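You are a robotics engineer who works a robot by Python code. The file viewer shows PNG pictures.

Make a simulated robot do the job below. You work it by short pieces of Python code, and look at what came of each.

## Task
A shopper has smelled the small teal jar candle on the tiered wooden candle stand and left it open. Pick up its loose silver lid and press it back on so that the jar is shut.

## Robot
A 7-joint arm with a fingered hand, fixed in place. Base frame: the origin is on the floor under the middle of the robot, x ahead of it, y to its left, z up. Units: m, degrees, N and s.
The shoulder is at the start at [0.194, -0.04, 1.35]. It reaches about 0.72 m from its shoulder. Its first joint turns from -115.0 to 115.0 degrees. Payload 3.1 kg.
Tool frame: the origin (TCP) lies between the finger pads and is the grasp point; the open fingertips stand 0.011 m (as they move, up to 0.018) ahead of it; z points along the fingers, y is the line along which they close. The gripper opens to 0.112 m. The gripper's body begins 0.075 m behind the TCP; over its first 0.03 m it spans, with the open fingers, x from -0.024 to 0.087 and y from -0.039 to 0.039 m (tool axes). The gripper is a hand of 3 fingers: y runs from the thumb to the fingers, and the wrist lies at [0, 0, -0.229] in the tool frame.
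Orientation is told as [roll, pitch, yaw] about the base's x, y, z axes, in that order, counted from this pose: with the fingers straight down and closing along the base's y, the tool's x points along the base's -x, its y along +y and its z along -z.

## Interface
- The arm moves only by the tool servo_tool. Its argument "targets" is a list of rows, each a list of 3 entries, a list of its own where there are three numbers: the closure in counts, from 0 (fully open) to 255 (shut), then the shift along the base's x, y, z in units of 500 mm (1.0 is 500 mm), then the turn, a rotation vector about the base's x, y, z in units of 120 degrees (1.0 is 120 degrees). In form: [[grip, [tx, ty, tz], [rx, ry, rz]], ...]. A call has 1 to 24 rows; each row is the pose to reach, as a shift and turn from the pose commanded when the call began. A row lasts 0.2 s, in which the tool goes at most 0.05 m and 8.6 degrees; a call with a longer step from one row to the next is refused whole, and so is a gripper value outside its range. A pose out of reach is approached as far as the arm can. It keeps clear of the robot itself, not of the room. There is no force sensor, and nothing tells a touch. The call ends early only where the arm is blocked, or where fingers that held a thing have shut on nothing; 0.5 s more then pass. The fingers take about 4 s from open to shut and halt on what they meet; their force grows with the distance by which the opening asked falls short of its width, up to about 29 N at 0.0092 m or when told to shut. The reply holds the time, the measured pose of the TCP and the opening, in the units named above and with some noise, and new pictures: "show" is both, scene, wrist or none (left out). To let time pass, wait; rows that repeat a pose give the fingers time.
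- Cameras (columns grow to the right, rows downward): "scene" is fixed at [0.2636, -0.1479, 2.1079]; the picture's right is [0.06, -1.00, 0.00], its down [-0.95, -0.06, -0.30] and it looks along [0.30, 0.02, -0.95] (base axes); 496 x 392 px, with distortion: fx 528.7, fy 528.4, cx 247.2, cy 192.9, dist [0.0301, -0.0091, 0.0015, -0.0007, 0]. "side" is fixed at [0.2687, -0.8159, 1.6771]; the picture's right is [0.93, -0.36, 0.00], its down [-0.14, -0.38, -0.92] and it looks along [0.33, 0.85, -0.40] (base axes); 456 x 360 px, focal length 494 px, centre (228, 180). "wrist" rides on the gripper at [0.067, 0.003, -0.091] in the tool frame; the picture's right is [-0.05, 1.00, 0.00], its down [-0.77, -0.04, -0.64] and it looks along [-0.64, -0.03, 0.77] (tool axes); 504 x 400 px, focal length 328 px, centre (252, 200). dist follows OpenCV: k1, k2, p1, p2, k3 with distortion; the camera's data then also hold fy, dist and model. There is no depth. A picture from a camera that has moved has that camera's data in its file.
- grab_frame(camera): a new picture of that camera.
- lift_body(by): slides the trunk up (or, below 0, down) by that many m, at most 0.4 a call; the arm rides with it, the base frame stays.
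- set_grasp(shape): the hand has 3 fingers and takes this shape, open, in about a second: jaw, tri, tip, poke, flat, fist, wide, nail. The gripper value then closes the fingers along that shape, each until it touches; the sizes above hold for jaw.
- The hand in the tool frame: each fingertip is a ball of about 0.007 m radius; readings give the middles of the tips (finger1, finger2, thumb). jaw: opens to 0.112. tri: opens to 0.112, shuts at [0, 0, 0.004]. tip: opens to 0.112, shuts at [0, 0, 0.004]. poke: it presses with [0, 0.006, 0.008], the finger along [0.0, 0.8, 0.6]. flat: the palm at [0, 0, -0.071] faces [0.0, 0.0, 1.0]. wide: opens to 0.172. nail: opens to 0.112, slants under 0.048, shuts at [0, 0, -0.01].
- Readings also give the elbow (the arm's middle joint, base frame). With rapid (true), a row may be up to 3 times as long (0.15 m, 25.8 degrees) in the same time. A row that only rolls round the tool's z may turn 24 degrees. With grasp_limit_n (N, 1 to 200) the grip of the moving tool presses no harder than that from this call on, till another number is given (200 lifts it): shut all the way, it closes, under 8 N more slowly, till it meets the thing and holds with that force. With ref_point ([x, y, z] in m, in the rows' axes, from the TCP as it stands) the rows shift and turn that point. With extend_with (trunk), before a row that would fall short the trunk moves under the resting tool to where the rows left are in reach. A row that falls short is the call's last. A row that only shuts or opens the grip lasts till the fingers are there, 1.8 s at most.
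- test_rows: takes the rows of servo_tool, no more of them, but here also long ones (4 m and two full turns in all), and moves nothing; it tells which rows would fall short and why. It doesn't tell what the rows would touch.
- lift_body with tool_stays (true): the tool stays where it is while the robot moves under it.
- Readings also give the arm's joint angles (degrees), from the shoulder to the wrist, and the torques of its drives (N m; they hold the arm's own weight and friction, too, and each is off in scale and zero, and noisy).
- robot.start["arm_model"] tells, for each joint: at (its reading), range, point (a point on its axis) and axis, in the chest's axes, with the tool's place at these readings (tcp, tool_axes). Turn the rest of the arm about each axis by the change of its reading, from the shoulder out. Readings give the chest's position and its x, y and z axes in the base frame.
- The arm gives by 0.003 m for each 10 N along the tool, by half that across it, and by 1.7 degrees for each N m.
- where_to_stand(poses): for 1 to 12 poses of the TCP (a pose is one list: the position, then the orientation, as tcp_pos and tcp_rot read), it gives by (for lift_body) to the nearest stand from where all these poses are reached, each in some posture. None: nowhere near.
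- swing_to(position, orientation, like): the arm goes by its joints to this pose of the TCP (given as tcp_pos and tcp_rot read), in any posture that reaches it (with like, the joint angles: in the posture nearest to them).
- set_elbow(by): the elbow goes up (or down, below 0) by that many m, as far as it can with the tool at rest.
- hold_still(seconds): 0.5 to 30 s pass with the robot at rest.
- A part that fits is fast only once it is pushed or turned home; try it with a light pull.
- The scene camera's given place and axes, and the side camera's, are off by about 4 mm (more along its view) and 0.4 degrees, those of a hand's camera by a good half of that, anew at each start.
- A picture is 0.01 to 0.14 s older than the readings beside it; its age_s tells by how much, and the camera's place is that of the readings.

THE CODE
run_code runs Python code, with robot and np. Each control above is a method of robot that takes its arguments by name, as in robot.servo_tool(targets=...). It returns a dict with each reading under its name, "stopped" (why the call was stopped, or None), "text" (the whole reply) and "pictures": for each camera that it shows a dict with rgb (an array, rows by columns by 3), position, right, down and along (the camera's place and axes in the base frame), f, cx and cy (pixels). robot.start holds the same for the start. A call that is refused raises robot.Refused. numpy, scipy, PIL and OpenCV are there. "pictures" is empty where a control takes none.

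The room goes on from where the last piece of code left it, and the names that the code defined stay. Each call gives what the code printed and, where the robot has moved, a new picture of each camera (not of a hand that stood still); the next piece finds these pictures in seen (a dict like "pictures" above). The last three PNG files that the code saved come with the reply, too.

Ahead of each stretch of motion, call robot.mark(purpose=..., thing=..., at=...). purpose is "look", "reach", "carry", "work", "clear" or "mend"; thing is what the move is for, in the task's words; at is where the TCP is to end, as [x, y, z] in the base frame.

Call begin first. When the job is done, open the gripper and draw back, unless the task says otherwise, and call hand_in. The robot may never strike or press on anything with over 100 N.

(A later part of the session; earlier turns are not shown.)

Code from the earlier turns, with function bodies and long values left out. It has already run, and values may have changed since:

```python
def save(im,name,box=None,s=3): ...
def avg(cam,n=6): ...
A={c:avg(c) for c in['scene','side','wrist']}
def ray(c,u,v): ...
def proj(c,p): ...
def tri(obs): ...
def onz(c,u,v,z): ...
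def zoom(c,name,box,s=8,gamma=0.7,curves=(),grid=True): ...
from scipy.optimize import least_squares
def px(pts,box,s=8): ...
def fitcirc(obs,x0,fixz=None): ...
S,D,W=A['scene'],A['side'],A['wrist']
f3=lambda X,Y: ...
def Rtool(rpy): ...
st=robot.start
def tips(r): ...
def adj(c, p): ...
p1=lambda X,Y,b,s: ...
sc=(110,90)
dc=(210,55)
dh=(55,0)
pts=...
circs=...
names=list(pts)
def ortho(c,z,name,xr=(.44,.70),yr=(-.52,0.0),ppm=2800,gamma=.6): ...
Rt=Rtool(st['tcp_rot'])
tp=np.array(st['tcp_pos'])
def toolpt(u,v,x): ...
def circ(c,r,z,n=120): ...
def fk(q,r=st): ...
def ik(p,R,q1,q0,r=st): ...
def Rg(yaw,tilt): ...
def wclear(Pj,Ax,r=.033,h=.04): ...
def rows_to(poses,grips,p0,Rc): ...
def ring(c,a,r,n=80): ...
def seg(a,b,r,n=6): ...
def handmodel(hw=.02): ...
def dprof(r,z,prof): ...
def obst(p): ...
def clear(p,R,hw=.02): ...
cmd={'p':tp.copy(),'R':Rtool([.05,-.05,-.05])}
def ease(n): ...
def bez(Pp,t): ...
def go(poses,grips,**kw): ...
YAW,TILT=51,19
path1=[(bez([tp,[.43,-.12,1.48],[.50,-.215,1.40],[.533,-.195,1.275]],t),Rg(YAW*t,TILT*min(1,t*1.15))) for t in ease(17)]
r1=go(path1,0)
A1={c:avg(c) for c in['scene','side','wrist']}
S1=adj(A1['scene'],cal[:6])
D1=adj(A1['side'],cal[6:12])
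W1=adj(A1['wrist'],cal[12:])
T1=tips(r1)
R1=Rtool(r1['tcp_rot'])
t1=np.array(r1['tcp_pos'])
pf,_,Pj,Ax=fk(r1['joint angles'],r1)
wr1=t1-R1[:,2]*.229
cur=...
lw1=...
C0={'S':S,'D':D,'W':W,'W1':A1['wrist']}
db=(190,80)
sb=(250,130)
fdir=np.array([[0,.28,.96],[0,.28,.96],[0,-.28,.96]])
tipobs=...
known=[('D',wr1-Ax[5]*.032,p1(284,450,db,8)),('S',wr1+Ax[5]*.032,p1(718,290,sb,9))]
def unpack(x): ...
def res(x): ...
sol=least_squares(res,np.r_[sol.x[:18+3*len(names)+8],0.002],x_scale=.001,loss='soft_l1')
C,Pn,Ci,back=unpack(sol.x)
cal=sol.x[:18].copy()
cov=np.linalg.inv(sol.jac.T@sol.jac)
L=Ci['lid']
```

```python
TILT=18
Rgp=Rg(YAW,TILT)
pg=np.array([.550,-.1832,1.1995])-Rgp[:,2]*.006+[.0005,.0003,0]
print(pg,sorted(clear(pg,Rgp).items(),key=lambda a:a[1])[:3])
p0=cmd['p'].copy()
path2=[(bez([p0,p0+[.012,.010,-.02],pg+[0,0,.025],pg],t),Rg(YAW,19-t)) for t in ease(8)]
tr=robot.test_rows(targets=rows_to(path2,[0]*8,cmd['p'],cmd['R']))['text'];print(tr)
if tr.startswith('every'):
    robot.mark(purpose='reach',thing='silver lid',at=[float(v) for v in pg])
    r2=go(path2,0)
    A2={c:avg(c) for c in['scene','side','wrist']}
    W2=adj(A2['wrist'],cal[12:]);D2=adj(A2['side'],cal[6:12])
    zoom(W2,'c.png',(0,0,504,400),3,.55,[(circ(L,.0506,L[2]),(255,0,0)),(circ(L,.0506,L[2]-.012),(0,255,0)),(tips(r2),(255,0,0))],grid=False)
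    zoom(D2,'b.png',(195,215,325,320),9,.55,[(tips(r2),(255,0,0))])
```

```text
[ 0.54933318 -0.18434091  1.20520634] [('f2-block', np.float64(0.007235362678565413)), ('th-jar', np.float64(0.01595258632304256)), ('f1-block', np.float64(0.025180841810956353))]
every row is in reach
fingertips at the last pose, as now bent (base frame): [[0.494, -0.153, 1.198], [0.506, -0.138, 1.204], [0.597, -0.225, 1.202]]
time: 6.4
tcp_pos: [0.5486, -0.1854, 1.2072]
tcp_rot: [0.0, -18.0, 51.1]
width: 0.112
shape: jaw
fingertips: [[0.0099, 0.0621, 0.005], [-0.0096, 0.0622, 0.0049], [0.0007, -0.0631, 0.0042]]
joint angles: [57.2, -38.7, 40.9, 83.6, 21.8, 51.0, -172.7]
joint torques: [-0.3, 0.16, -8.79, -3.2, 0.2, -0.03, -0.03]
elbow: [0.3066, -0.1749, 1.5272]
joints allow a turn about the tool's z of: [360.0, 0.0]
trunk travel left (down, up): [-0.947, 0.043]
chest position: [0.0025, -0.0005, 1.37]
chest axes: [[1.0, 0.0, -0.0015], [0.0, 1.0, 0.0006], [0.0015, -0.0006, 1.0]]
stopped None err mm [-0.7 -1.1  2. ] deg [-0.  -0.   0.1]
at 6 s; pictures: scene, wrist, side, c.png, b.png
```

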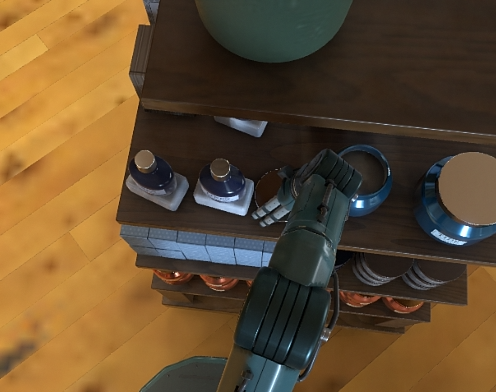

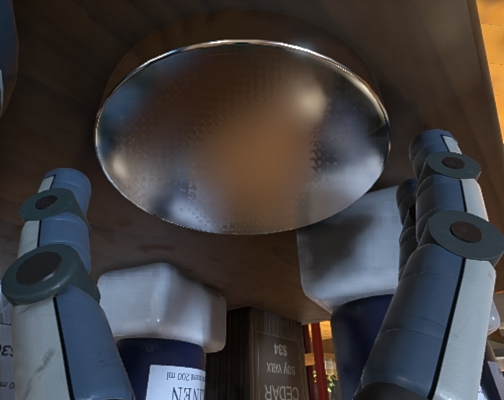

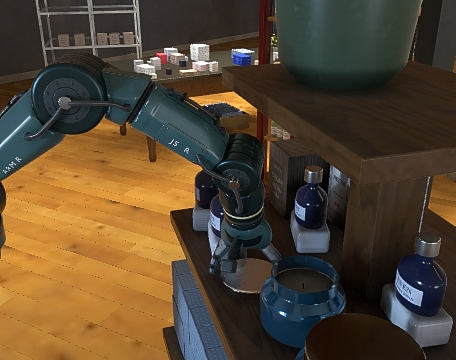

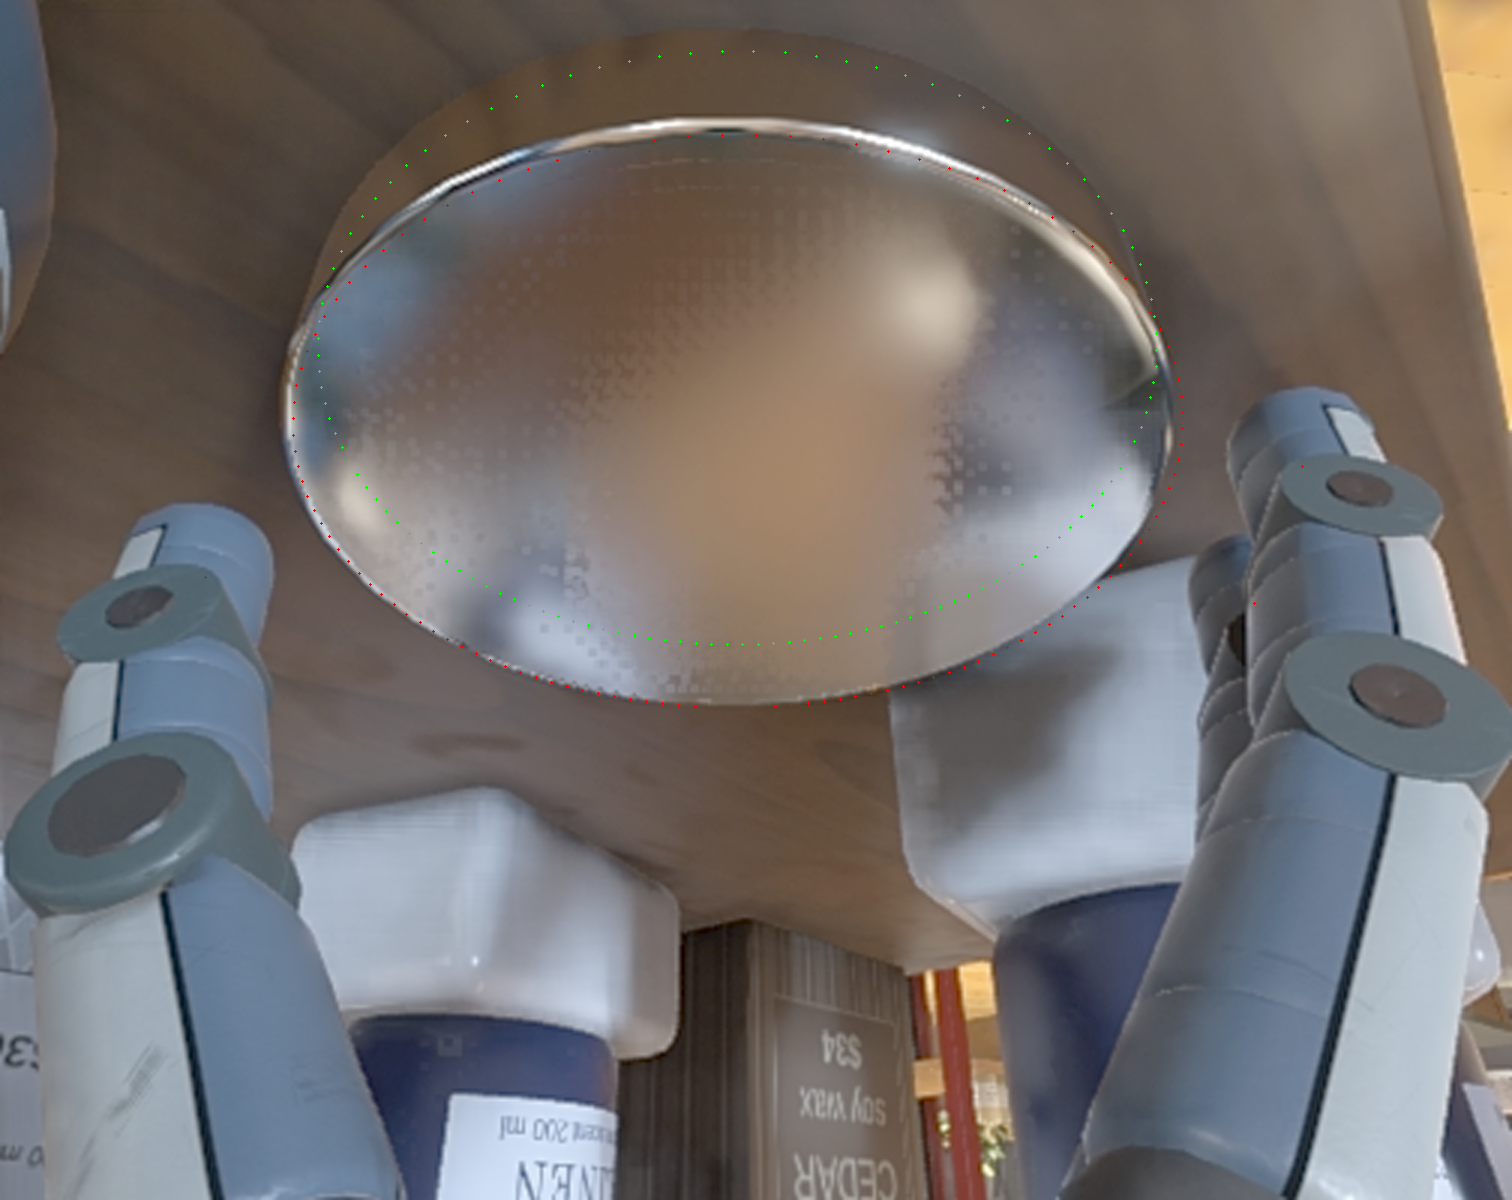

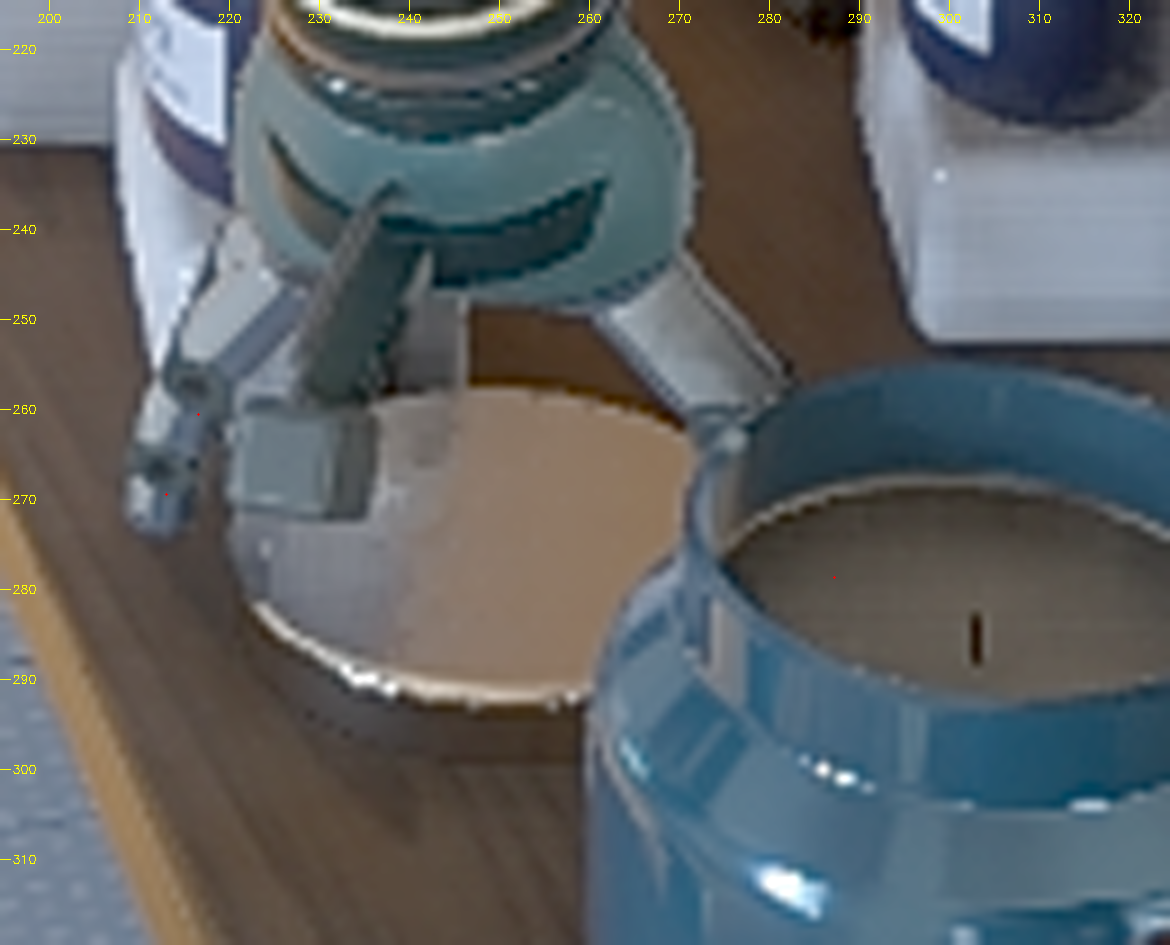

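```python
lw2=[f3(*p) for p in[(730,116),(600,130),(470,175),(380,232),(310,312),(282,410),(300,505),(365,590),(460,648),(580,690),(740,705),(890,690),(1010,646),(1100,580),(1155,500),(1173,415),(1150,315),(1085,232),(980,165),(860,127)]]
lb2=[f3(*p) for p in[(760,28),(450,100),(370,170),(320,265),(900,48),(1040,125),(1110,210)]]
C0['W2']=A2['wrist'];circs['lid']=circs['lid'][:4]+[('W2',lw2)];pts['cedar3']['W2']=f3(748,920)
tipobs.append(('D',r2,0,p1(157,503,(195,215),9),.7))
for z in(1.194,1.196,1.198): print(fitcirc([(W2,lw2)],[.55,-.18,z,.05],z))
for z in(1.181,1.183,1.185): print(fitcirc([(W2,lb2)],[.55,-.18,z,.05],z))
sol=least_squares(res,sol.x,x_scale=.001,loss='soft_l1')
C,Pn,Ci,back=unpack(sol.x);cal=sol.x[:18].copy()
print(np.round(cal.reshape(3,6)*[1000,1000,1000,57.3,57.3,57.3],2),np.std(res(sol.x)),back)
print([(proj(C[k],tips(rr)[i]-back*Rtool(rr['tcp_rot'])@fdir[i])[0]-uv).round(1) for k,rr,i,uv,sg in tipobs])
print(Ci,Pn['cedar3'],Pn['shc']);L=Ci['lid'];J=Ci['jar']
for z in(1.181,1.183,1.185): print(fitcirc([(C['W2'],lb2)],[.55,-.18,z,.05],z))
print(tips(r2))
R2=Rtool(r2['tcp_rot']);print(R2.T@(A2['wrist']['position']-r2['tcp_pos']),R1.T@(A1['wrist']['position']-r1['tcp_pos']),Rt.T@(A['wrist']['position']-tp))
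```

```text
(array([ 0.5525, -0.1819,  1.194 ,  0.0527]), 0.00047)
(array([ 0.5507, -0.1839,  1.1972,  0.0512]), 0.00045)
(array([ 0.549 , -0.1858,  1.198 ,  0.0498]), 0.00044)
(array([ 0.5508, -0.184 ,  1.181 ,  0.0508]), 0.00016)
(array([ 0.5493, -0.1856,  1.2092,  0.0497]), 0.00016)
(array([ 0.5479, -0.1872,  1.1952,  0.0485]), 0.00015)
[[-3.   -1.84 -2.97 -0.26 -0.42 -0.08]
 [ 1.88  0.04  0.28 -0.24 -0.14 -0.19]
 [ 2.44 -2.86  1.53 -0.26  0.14 -0.12]] 0.7305060173012827 -0.0001883433790184654
[array([ 0.3, -0.4]), array([-0.4, -0. ]), array([-2.7,  0.2]), array([0.8, 0.1]), array([-0.5,  0.5]), array([ 0.1, -0.3]), array([ 0.2, -0.4]), array([-5.3, -1.5]), array([ 0.4, -2. ]), array([ 1. , -0.7])]
{'lid': array([ 0.54990211, -0.18395219,  1.19722362,  0.05064571]), 'jar': array([ 0.57658656, -0.31159552,  1.2759768 ,  0.04676273])} [ 0.70160838 -0.0102833   1.18528655] [0.48888736 0.11430911 1.18153074]
(array([ 0.5511, -0.1831,  1.181 ,  0.0512]), 0.00017)
(array([ 0.5496, -0.1847,  1.183 ,  0.0501]), 0.00016)
(array([ 0.5482, -0.1863,  1.1799,  0.0489]), 0.00016)
[[ 0.4953288  -0.15252856  1.19938545]
 [ 0.50687752 -0.13805682  1.20550639]
 [ 0.5981041  -0.22453252  1.20298925]]
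[ 0.06823922  0.00274952 -0.09072761] [ 0.06792716  0.00400974 -0.09135624] [ 0.06716316  0.00334045 -0.09017722]
at 6 s; pictures: none, as the robot has not moved
```

```python
p0=cmd['p'].copy();pg=p0+[.0006,.0004,-.0065]
robot.mark(purpose='reach',thing='silver lid',at=[float(v) for v in pg])
r3=go([(p0+(pg-p0)*t,Rgp) for t in(.5,.9,1)],[3,7,11])
print(tips(r3))
A3={c:avg(c) for c in['side','wrist']}
W3=adj(A3['wrist'],cal[12:]);D3=adj(A3['side'],cal[6:12])
zoom(W3,'c.png',(0,0,504,400),3,.55,[(circ(L,.0508,L[2]),(255,0,0)),(circ(L,.0508,1.1825),(0,255,0)),(tips(r3),(255,0,0))],grid=False)
```

```text
time: 7.6
tcp_pos: [0.5484, -0.1853, 1.1992]
tcp_rot: [0.0, -18.0, 51.1]
width: 0.1073
shape: jaw
fingertips: [[0.0097, 0.0586, 0.005], [-0.0097, 0.0574, 0.0062], [-0.0001, -0.057, 0.005]]
joint angles: [57.2, -38.9, 41.9, 83.8, 22.1, 49.9, -173.2]
joint torques: [-0.5, 0.36, -7.83, -3.16, 0.1, 0.04, 0.01]
elbow: [0.3089, -0.1751, 1.5225]
joints allow a turn about the tool's z of: [360.0, 0.0]
trunk travel left (down, up): [-0.947, 0.043]
chest position: [0.0022, -0.0005, 1.37]
chest axes: [[1.0, 0.0, -0.0013], [0.0, 1.0, 0.0007], [0.0013, -0.0007, 1.0]]
stopped None err mm [-1.5 -1.4  0.5] deg [-0.  -0.   0.1]
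[[ 0.49797209 -0.1544784   1.19144725]
 [ 0.51072508 -0.14058439  1.19630091]
 [ 0.59378984 -0.21981743  1.19447562]]
at 8 s; pictures: scene, wrist, side, c.png
```

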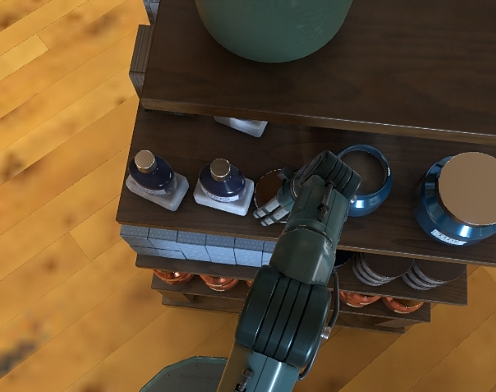

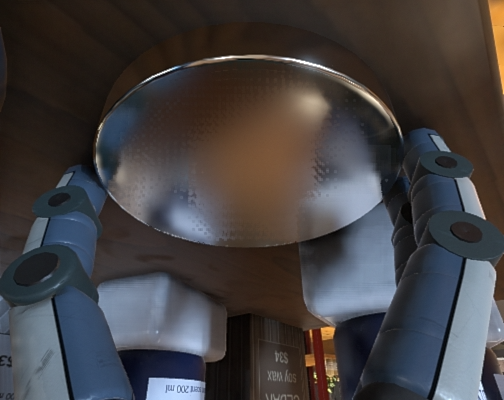

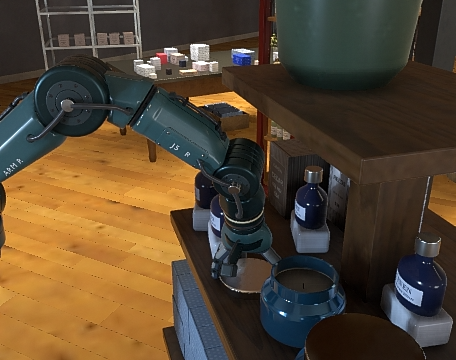

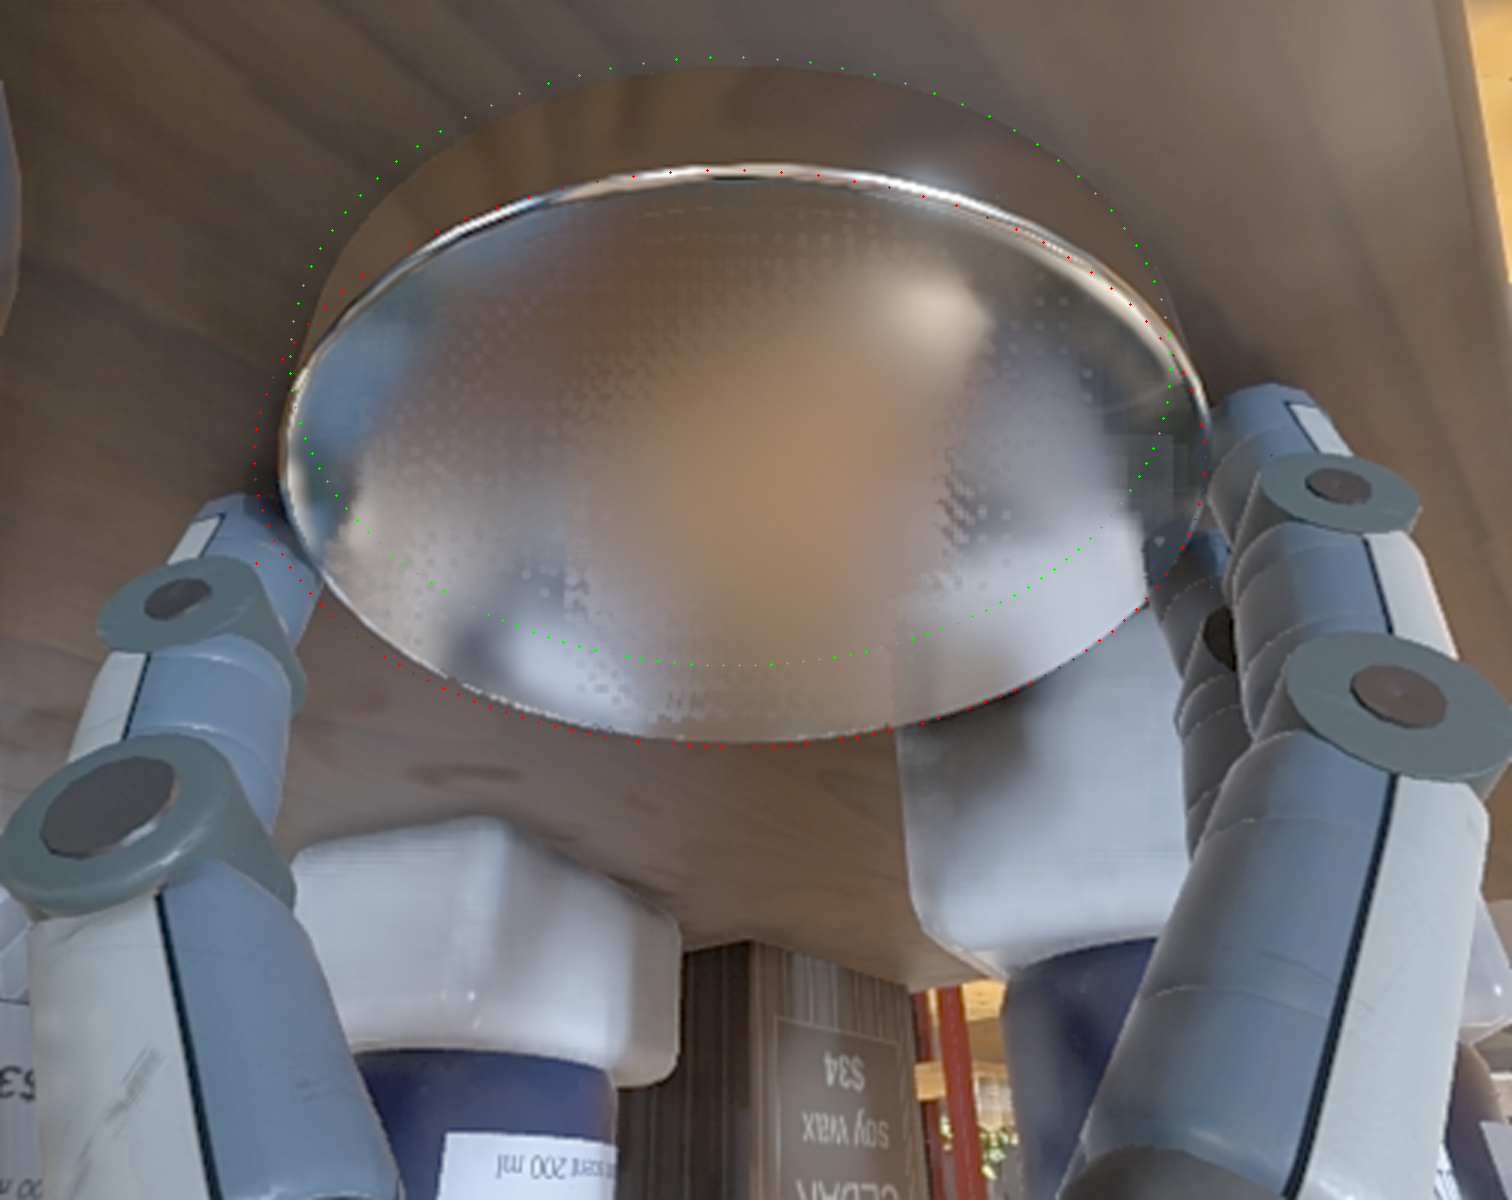

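```python
r4=go([(cmd['p'],Rgp)],255,grasp_limit_n=16)
print(tips(r4))
A4={c:avg(c) for c in['side','wrist']}
W4=adj(A4['wrist'],cal[12:]);D4=adj(A4['side'],cal[6:12])
zoom(W4,'c.png',(0,0,504,400),3,.55,[(circ(L,.0508,L[2]),(255,0,0)),(circ(L,.0508,1.1825),(0,255,0)),(tips(r4),(255,0,0))],grid=False)
```

```text
time: 8.9
tcp_pos: [0.5483, -0.1851, 1.1991]
tcp_rot: [0.0, -18.0, 51.1]
width: 0.0961
shape: jaw
fingertips: [[0.0099, 0.0542, 0.0051], [-0.0104, 0.0538, 0.005], [-0.0003, -0.0548, 0.004]]
joint angles: [57.2, -38.8, 41.9, 83.7, 22.1, 50.0, -173.1]
joint torques: [0.17, 0.0, -8.35, -2.79, 0.14, -0.19, -0.05]
elbow: [0.3089, -0.1751, 1.5225]
joints allow a turn about the tool's z of: [360.0, 0.0]
trunk travel left (down, up): [-0.947, 0.043]
chest position: [0.0021, -0.0003, 1.37]
chest axes: [[1.0, 0.0, -0.0012], [0.0, 1.0, 0.0005], [0.0012, -0.0005, 1.0]]
stopped None err mm [-1.6 -1.2  0.4] deg [-0.  -0.   0.1]
[[ 0.50119632 -0.15716542  1.19119034]
 [ 0.51361195 -0.14241554  1.19755849]
 [ 0.5919031  -0.21832837  1.19538848]]
at 9 s; pictures: scene, wrist, side, c.png
```

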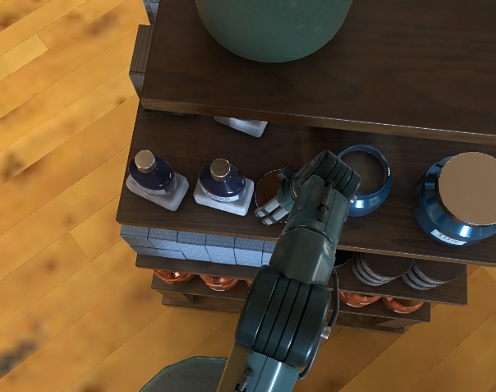

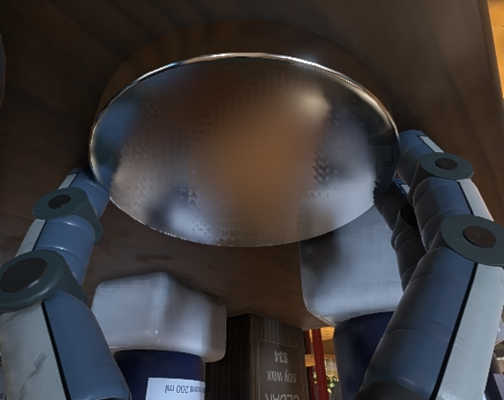

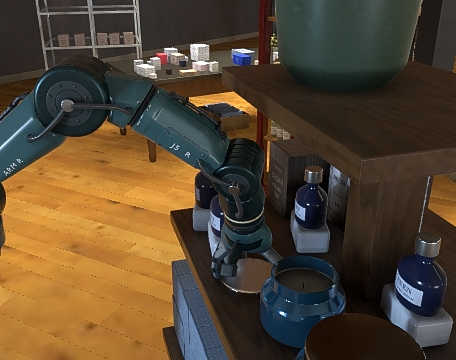

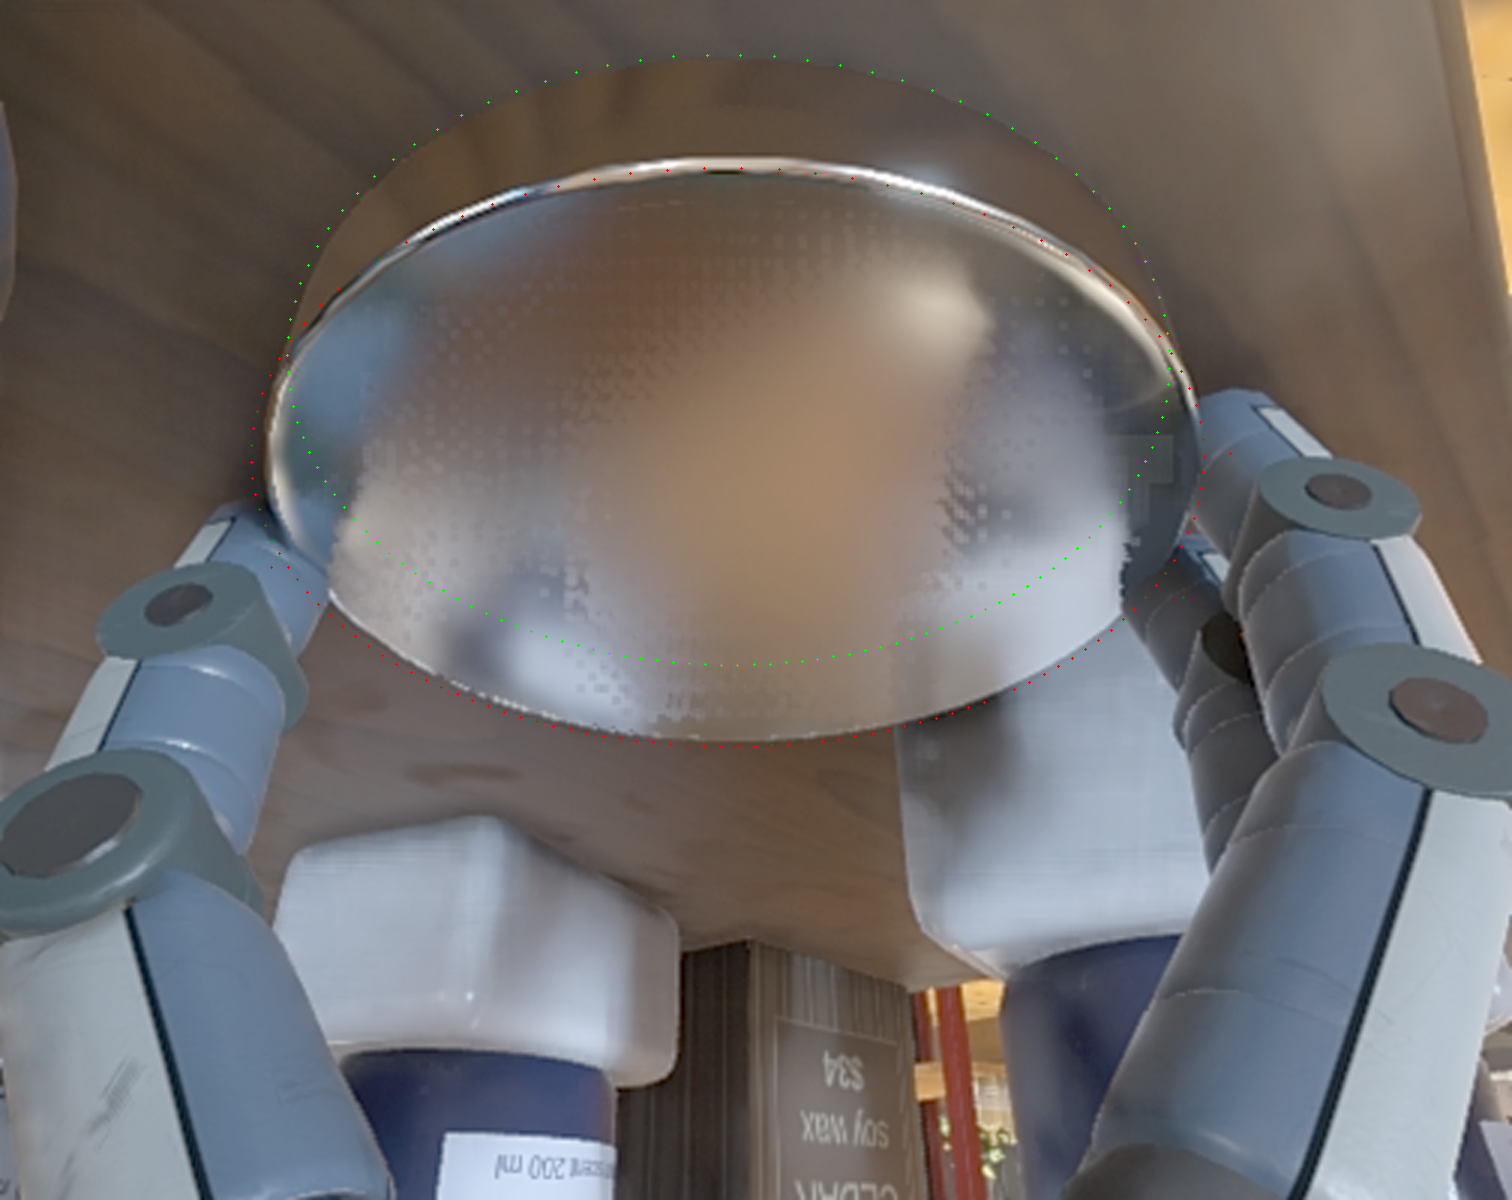

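```python
R4=Rtool(r4['tcp_rot']);t4=np.array(r4['tcp_pos'])
lid_t=R4.T@(np.array([.5497,-.184,1.197])-t4);lidn_t=R4.T@np.array([0,0,1.])
print(lid_t,lidn_t)
p0=cmd['p'].copy();pe=np.array([.566,-.283,1.322])
def sm(t): t=min(max(t,0),1);return t*t*(3-2*t)
path3=[(bez([p0,p0+[-.004,-.004,.07],[.537,-.185,1.335],pe],t),Rg(YAW+(2-YAW)*max(0,(t-.12)/.88)**1.3,TILT)) for t in ease(16)]
q=np.array(r4['joint angles']);ok=True
for p,R in path3:
    m=clear(p,R,.015);k=min(m,key=m.get);q,c=ik(p,R,50,q,r4);_,_,Pj,Ax=fk(q,r4)
    lc=p+R@lid_t;ml={}
    for pp in circ(lc,.051,lc[2]-.015,36):
        for kk,d in obst(pp).items(): ml[kk]=min(ml.get(kk,9),d)
    kl=min(ml,key=ml.get);wc=wclear(Pj,Ax,.031,.033)
    print(p.round(3),k,round(m[k],3),'lid',kl,round(ml[kl],3),q.round(0),round(wc,3),round(Pj[5][2],3))
    ok&=m[k]>.004 and ml[kl]>.002 and wc>.01
tr=robot.test_rows(targets=rows_to(path3,[255]*16,cmd['p'],cmd['R']))['text'];print(tr,ok)
if ok and tr.startswith('every'):
    robot.mark(purpose='carry',thing='silver lid',at=[.576,-.3115,1.282])
    r5=go(path3,255)
    A5={c:avg(c) for c in['scene','side','wrist']}
    W5=adj(A5['wrist'],cal[12:]);D5=adj(A5['side'],cal[6:12]);S5=adj(A5['scene'],cal[:6])
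    def lidc(r):
        R=Rtool(r['tcp_rot']);c=np.array(r['tcp_pos'])+R@lid_t;n=R@lidn_t
        return [(ring(c,n,.0505,120),(255,0,0)),(ring(c-n*.0142,n,.0505,120),(0,255,0))]
    cur=lidc(r5)+[(circ(J,J[3],J[2]),(255,255,0))]
    zoom(W5,'c.png',(0,0,504,400),3,.55,cur,grid=False)
    zoom(D5,'b.png',(235,180,360,325),8,.55,cur)
```

```text
[-0.00100135 -0.00039878  0.00253343] [-3.09016994e-01 -1.38777878e-17 -9.51056516e-01]
[ 0.55  -0.184  1.203] f2-block 0.007 lid block 0.001 [  50.  -30.   40.   87.   22.   50. -175.] 0.009 1.421
[ 0.549 -0.185  1.211] f2-block 0.008 lid block 0.002 [  50.  -30.   39.   87.   22.   51. -175.] 0.009 1.429
[ 0.548 -0.185  1.222] f2-block 0.008 lid block 0.002 [  50.  -30.   37.   86.   22.   53. -174.] 0.01 1.439
[ 0.548 -0.186  1.234] f2-block 0.01 lid block 0.003 [  50.  -30.   36.   86.   21.   54. -172.] 0.012 1.452
[ 0.547 -0.187  1.248] th-jar 0.015 lid block 0.008 [  50.  -30.   33.   86.   20.   55. -168.] 0.016 1.466
[ 0.546 -0.189  1.263] th-jar 0.017 lid jar 0.017 [  50.  -29.   31.   86.   19.   57. -164.] 0.02 1.481
[ 0.545 -0.193  1.278] th-jar 0.015 lid jar 0.022 [  50.  -29.   29.   86.   18.   58. -159.] 0.025 1.496
[ 0.546 -0.198  1.291] th-jar 0.009 lid jar 0.02 [  50.  -29.   27.   85.   17.   59. -153.] 0.028 1.509
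[ 0.546 -0.206  1.303] th-jar 0.012 lid jar 0.015 [  50.  -29.   26.   83.   16.   60. -148.] 0.031 1.521
[ 0.548 -0.216  1.312] palm-top 0.02 lid jar 0.017 [  50.  -28.   26.   82.   15.   61. -142.] 0.032 1.53
[ 0.551 -0.228  1.318] palm-top 0.018 lid jar 0.023 [  50.  -27.   26.   79.   14.   61. -137.] 0.031 1.536
[ 0.554 -0.241  1.322] palm-top 0.014 lid jar 0.027 [  50.  -26.   28.   77.   12.   62. -133.] 0.029 1.54
[ 0.558 -0.254  1.324] palm-top 0.01 lid jar 0.028 [  50.  -25.   29.   74.   11.   63. -129.] 0.026 1.541
[ 0.561 -0.266  1.323] palm-top 0.006 lid jar 0.028 [  50.  -24.   31.   71.   11.   63. -126.] 0.022 1.541
[ 0.564 -0.276  1.323] palm-top 0.004 lid jar 0.028 [  50.  -23.   32.   68.   10.   64. -123.] 0.019 1.54
[ 0.566 -0.283  1.322] palm-top 0.002 lid jar 0.027 [  50.  -23.   34.   67.   10.   64. -122.] 0.017 1.54
every row is in reach
fingertips at the last pose, as now bent (base frame): [[0.554, -0.231, 1.316], [0.574, -0.231, 1.321], [0.568, -0.34, 1.319]] False
at 9 s; pictures: scene, wrist, side
```

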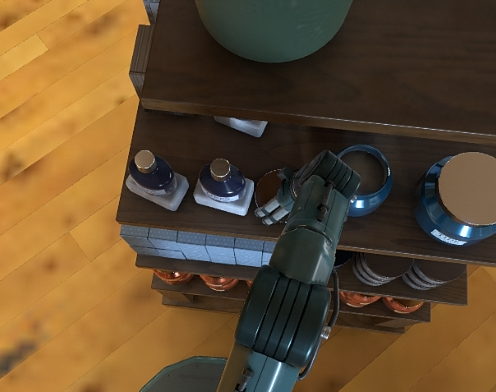

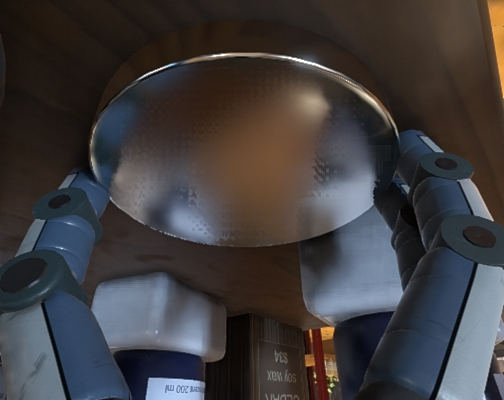

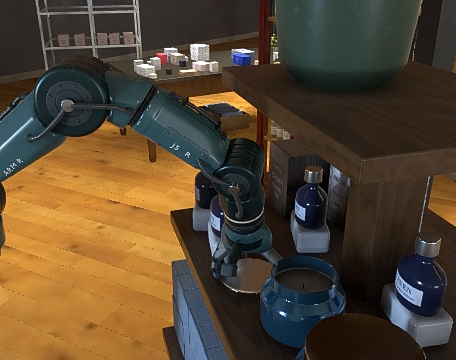

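```python
Sc,Dc=C['S'],C['D']
print(Pn['topc'],Pn['topb'])
for X,Y in[(424,297),(800,336),(1100,366),(1487,405)]: print('edge',onz(Sc,*f3(X,Y),1.502).round(4))
for z in(1.5,1.503): print('corner',onz(Dc,*p1(912,630,dc,6),z),onz(Dc,*p1(900,783,dc,6),z-.0254))
S1=adj(A1['scene'],cal[:6]);D1=adj(A1['side'],cal[6:12])
cur=[(ring(t1-R1[:,2]*h,R1[:,2],.03),col) for h,col in[(.14,(255,0,0)),(.159,(0,255,0)),(.18,(255,255,0)),(.2,(255,0,255))]]
zoom(D1,'a.png',(195,110,275,205),14,.5,cur)
zoom(S1,'b.png',(280,135,380,215),13,.5,cur)
ea=np.array([.5725,.0152]);eb=np.array([.5465,-.447])
ln=lambda z:np.array([[*(ea+(eb-ea)*t),z] for t in np.linspace(0,1,100)])
zoom(Sc,'c.png',(300,95,496,160),7,.6,[(ln(1.501),(255,0,0)),(ln(1.4755),(0,255,0))])
```

```text
[0.57315552 0.01547806 1.50277907] [0.57310793 0.01555499 1.47397983]
edge [0.5716 0.0145 1.502 ]
edge [ 0.5631 -0.1463  1.502 ]
edge [ 0.5567 -0.2724  1.502 ]
edge [ 0.5484 -0.4312  1.502 ]
corner [ 0.54997063 -0.44444629  1.5       ] [ 0.54845743 -0.44814251  1.4746    ]
corner [ 0.54523326 -0.45075132  1.503     ] [ 0.54433714 -0.45360132  1.4776    ]
at 9 s; pictures: a.png, b.png, c.png
```

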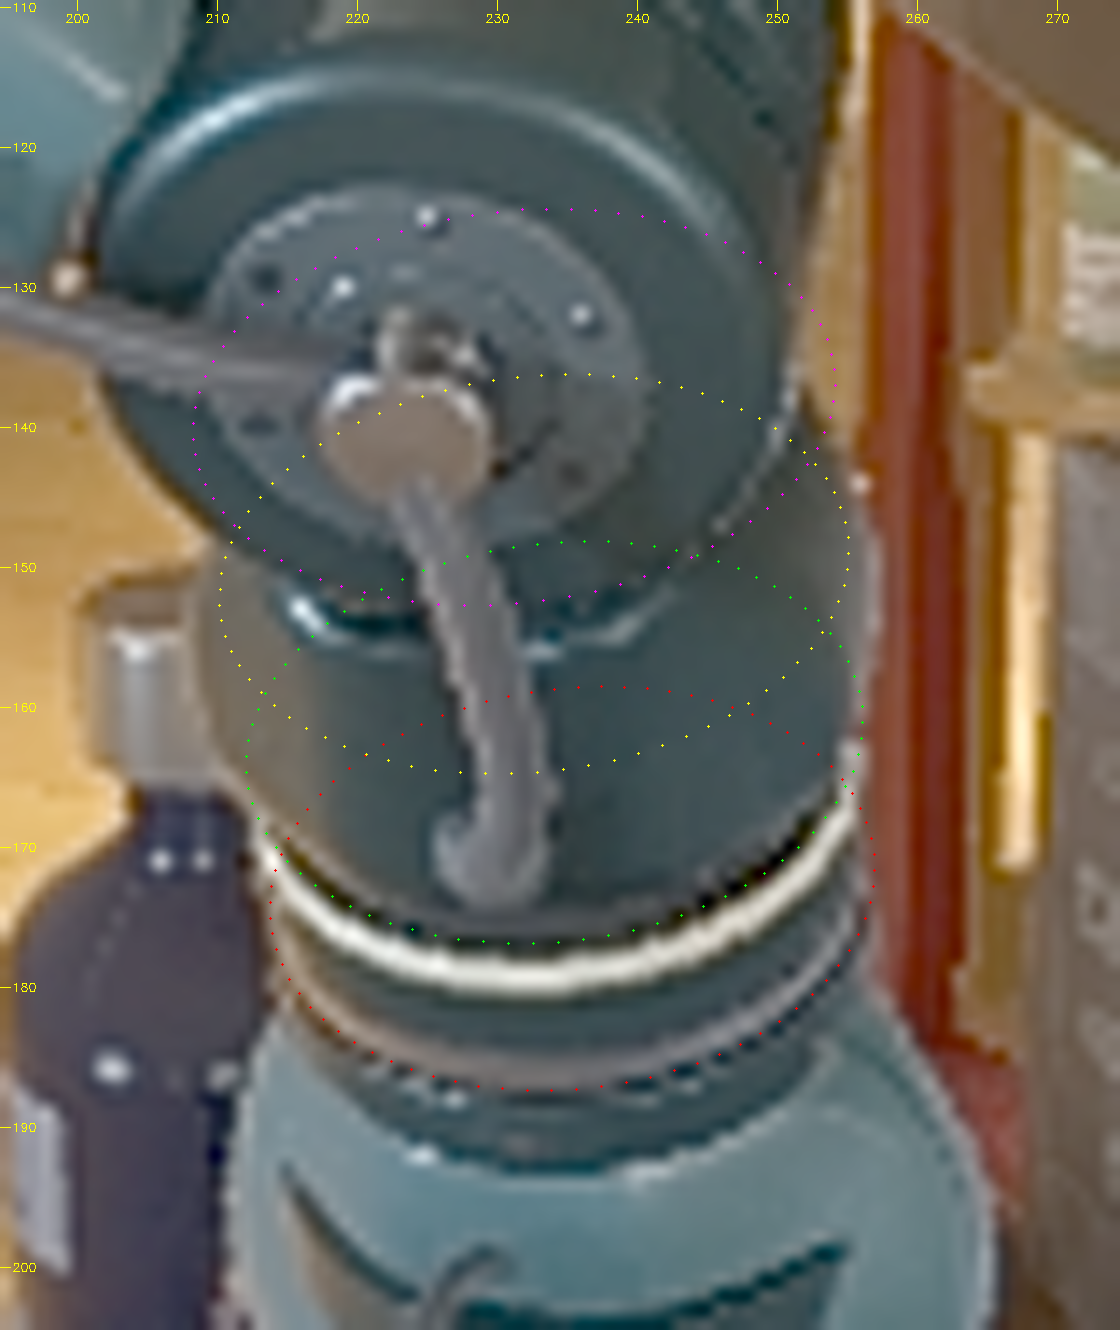

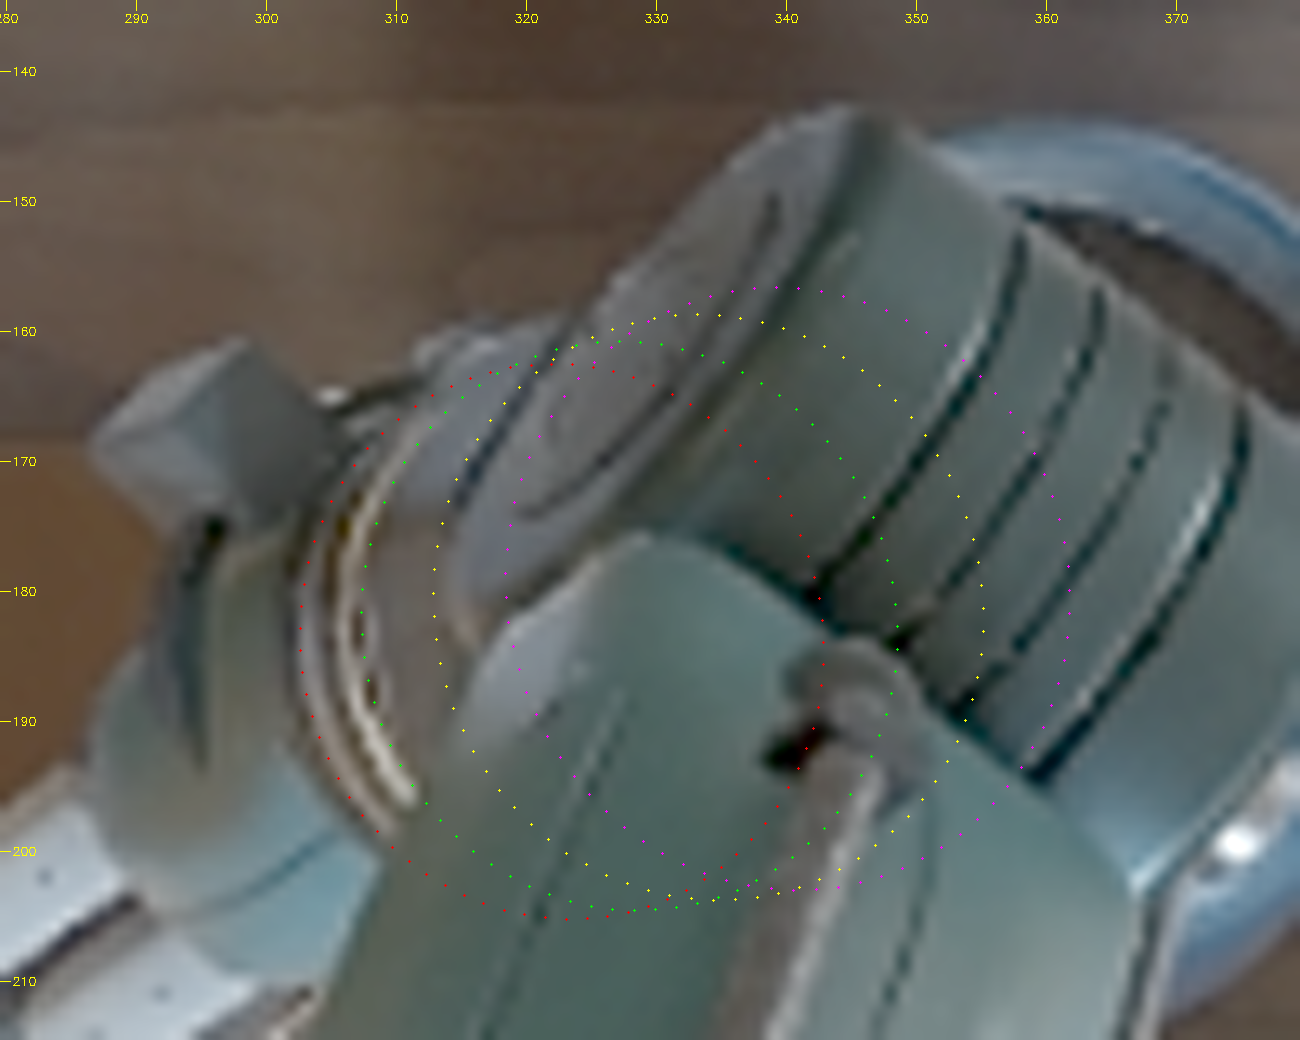

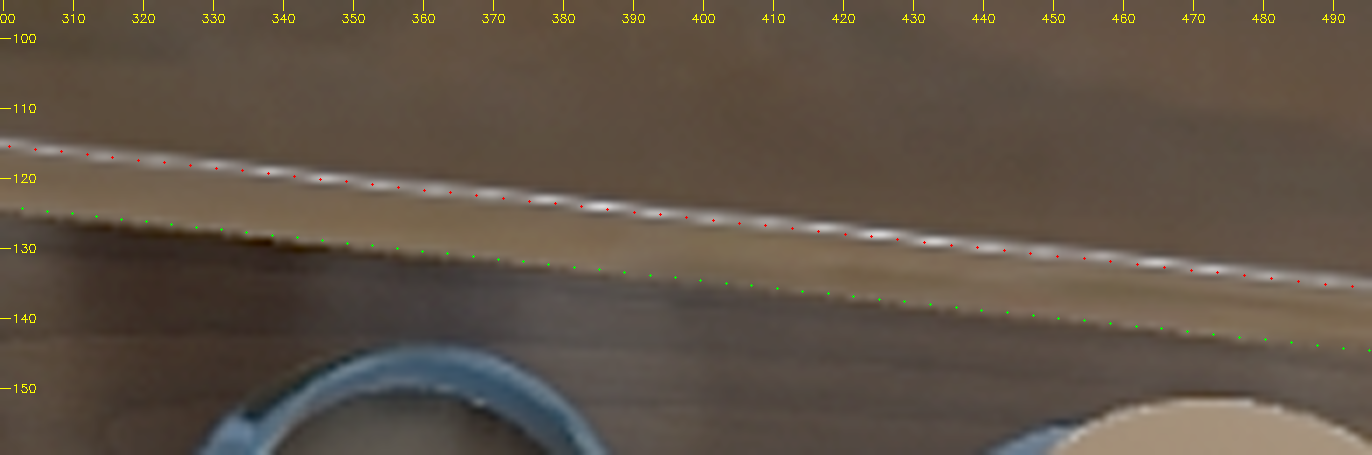

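```python
e0=np.array([.5563,-.2714,1.5])
p0=cmd['p'].copy();pe=np.array([.562,-.280,1.317])
path3=[(bez([p0,p0+[-.004,-.008,.075],[.535,-.178,1.34],pe],t),Rg(YAW+(2-YAW)*max(0,(t-.15)/.85)**1.4,TILT+2.5*sm((t-.2)/.7))) for t in ease(16)]
q=np.array(r4['joint angles']);ok=True
for p,R in path3:
    m=clear(p,R,.015);k=min(m,key=m.get);q,c=ik(p,R,50,q,r4);_,_,Pj,Ax=fk(q,r4)
    lc=p+R@lid_t;ml={}
    for pp in circ(lc,.051,lc[2]-.015,36):
        for kk,d in obst(pp).items(): ml[kk]=min(ml.get(kk,9),d)
    kl=min(ml,key=ml.get);wc=wclear(Pj,Ax,.031,.033)
    print(p.round(3),k,round(m[k],3),'lid',kl,round(ml[kl],3),q.round(0),round(wc,3),round(Pj[5][2],3))
    ok&=m[k]>.005 and ml[kl]>.001 and (wc>.01 or Pj[5][2]<1.44)
tr=robot.test_rows(targets=rows_to(path3,[255]*16,cmd['p'],cmd['R']))['text'];print(tr,ok)
def lidc(r):
    R=Rtool(r['tcp_rot']);c=np.array(r['tcp_pos'])+R@lid_t;n=R@lidn_t
    return [(ring(c,n,.0505,120),(255,0,0)),(ring(c-n*.0142,n,.0505,120),(0,255,0))]
if ok and tr.startswith('every'):
    robot.mark(purpose='carry',thing='silver lid',at=[.575,-.3115,1.282])
    r5=go(path3,255)
    A5={c:avg(c) for c in['scene','side','wrist']}
    W5=adj(A5['wrist'],cal[12:]);D5=adj(A5['side'],cal[6:12]);S5=adj(A5['scene'],cal[:6])
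    cur=lidc(r5)+[(circ(J,J[3],J[2]),(255,255,0))]
    zoom(W5,'c.png',(0,0,504,400),3,.55,cur,grid=False)
    zoom(D5,'b.png',(235,180,360,325),8,.55,cur)
```

```text
[ 0.55  -0.184  1.204] f2-block 0.007 lid block 0.002 [  50.  -30.   40.   87.   22.   50. -175.] 0.01 1.421
[ 0.549 -0.185  1.212] f2-block 0.008 lid block 0.002 [  50.  -30.   39.   87.   22.   51. -175.] 0.01 1.43
[ 0.548 -0.186  1.223] f2-block 0.009 lid block 0.003 [  50.  -30.   37.   86.   21.   53. -174.] 0.011 1.441
[ 0.547 -0.187  1.236] f2-block 0.013 lid block 0.004 [  50.  -29.   36.   85.   21.   55. -173.] 0.012 1.454
[ 0.546 -0.188  1.251] th-jar 0.017 lid block 0.01 [  50.  -29.   34.   85.   20.   57. -170.] 0.016 1.469
[ 0.545 -0.19   1.266] th-jar 0.02 lid jar 0.019 [  50.  -29.   31.   85.   20.   58. -166.] 0.02 1.484
[ 0.545 -0.192  1.281] th-jar 0.018 lid bottle 0.024 [  50.  -29.   29.   85.   19.   59. -162.] 0.026 1.498
[ 0.544 -0.197  1.295] th-jar 0.013 lid jar 0.022 [  50.  -28.   27.   85.   19.   59. -157.] 0.031 1.511
[ 0.545 -0.203  1.306] th-jar 0.016 lid jar 0.018 [  50.  -28.   25.   85.   18.   59. -152.] 0.036 1.521
[ 0.546 -0.213  1.314] th-jar 0.023 lid jar 0.02 [  50.  -27.   24.   84.   17.   59. -146.] 0.039 1.529
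[ 0.548 -0.224  1.319] palm-top 0.025 lid jar 0.024 [  50.  -26.   24.   83.   16.   59. -141.] 0.041 1.534
[ 0.551 -0.237  1.321] palm-top 0.023 lid jar 0.026 [  50.  -25.   25.   82.   15.   58. -136.] 0.041 1.536
[ 0.554 -0.25   1.321] palm-top 0.021 lid jar 0.026 [  50.  -24.   26.   80.   14.   58. -132.] 0.039 1.536
[ 0.558 -0.263  1.32 ] palm-top 0.018 lid jar 0.025 [  50.  -24.   27.   78.   13.   58. -129.] 0.036 1.535
[ 0.56  -0.273  1.318] palm-top 0.016 lid jar 0.023 [  50.  -23.   29.   76.   12.   58. -126.] 0.033 1.533
[ 0.562 -0.28   1.317] palm-top 0.015 lid jar 0.022 [  50.  -22.   30.   75.   12.   58. -124.] 0.031 1.531
every row is in reach
fingertips at the last pose, as now bent (base frame): [[0.551, -0.228, 1.31], [0.57, -0.228, 1.316], [0.564, -0.337, 1.314]] True
time: 12.5
tcp_pos: [0.5616, -0.282, 1.3165]
tcp_rot: [0.1, -20.6, 2.1]
width: 0.0952
shape: jaw
fingertips: [[0.0099, 0.0542, 0.0051], [-0.0104, 0.0538, 0.005], [-0.0003, -0.0548, 0.004]]
joint angles: [51.9, -24.3, 29.9, 74.9, 12.0, 57.6, -124.5]
joint torques: [0.59, -0.39, -8.04, -3.32, 0.1, -0.22, 0.01]
elbow: [0.2769, -0.1786, 1.5566]
joints allow a turn about the tool's z of: [310.0, -50.0]
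trunk travel left (down, up): [-0.947, 0.043]
chest position: [0.0026, -0.0003, 1.3703]
chest axes: [[1.0, 0.0, -0.0016], [0.0, 1.0, 0.0009], [0.0016, -0.0009, 1.0]]
stopped None err mm [-0.4 -2.  -0.5] deg [ 0.1  -0.1   0.14]
at 12 s; pictures: scene, wrist, side, c.png, b.png
```

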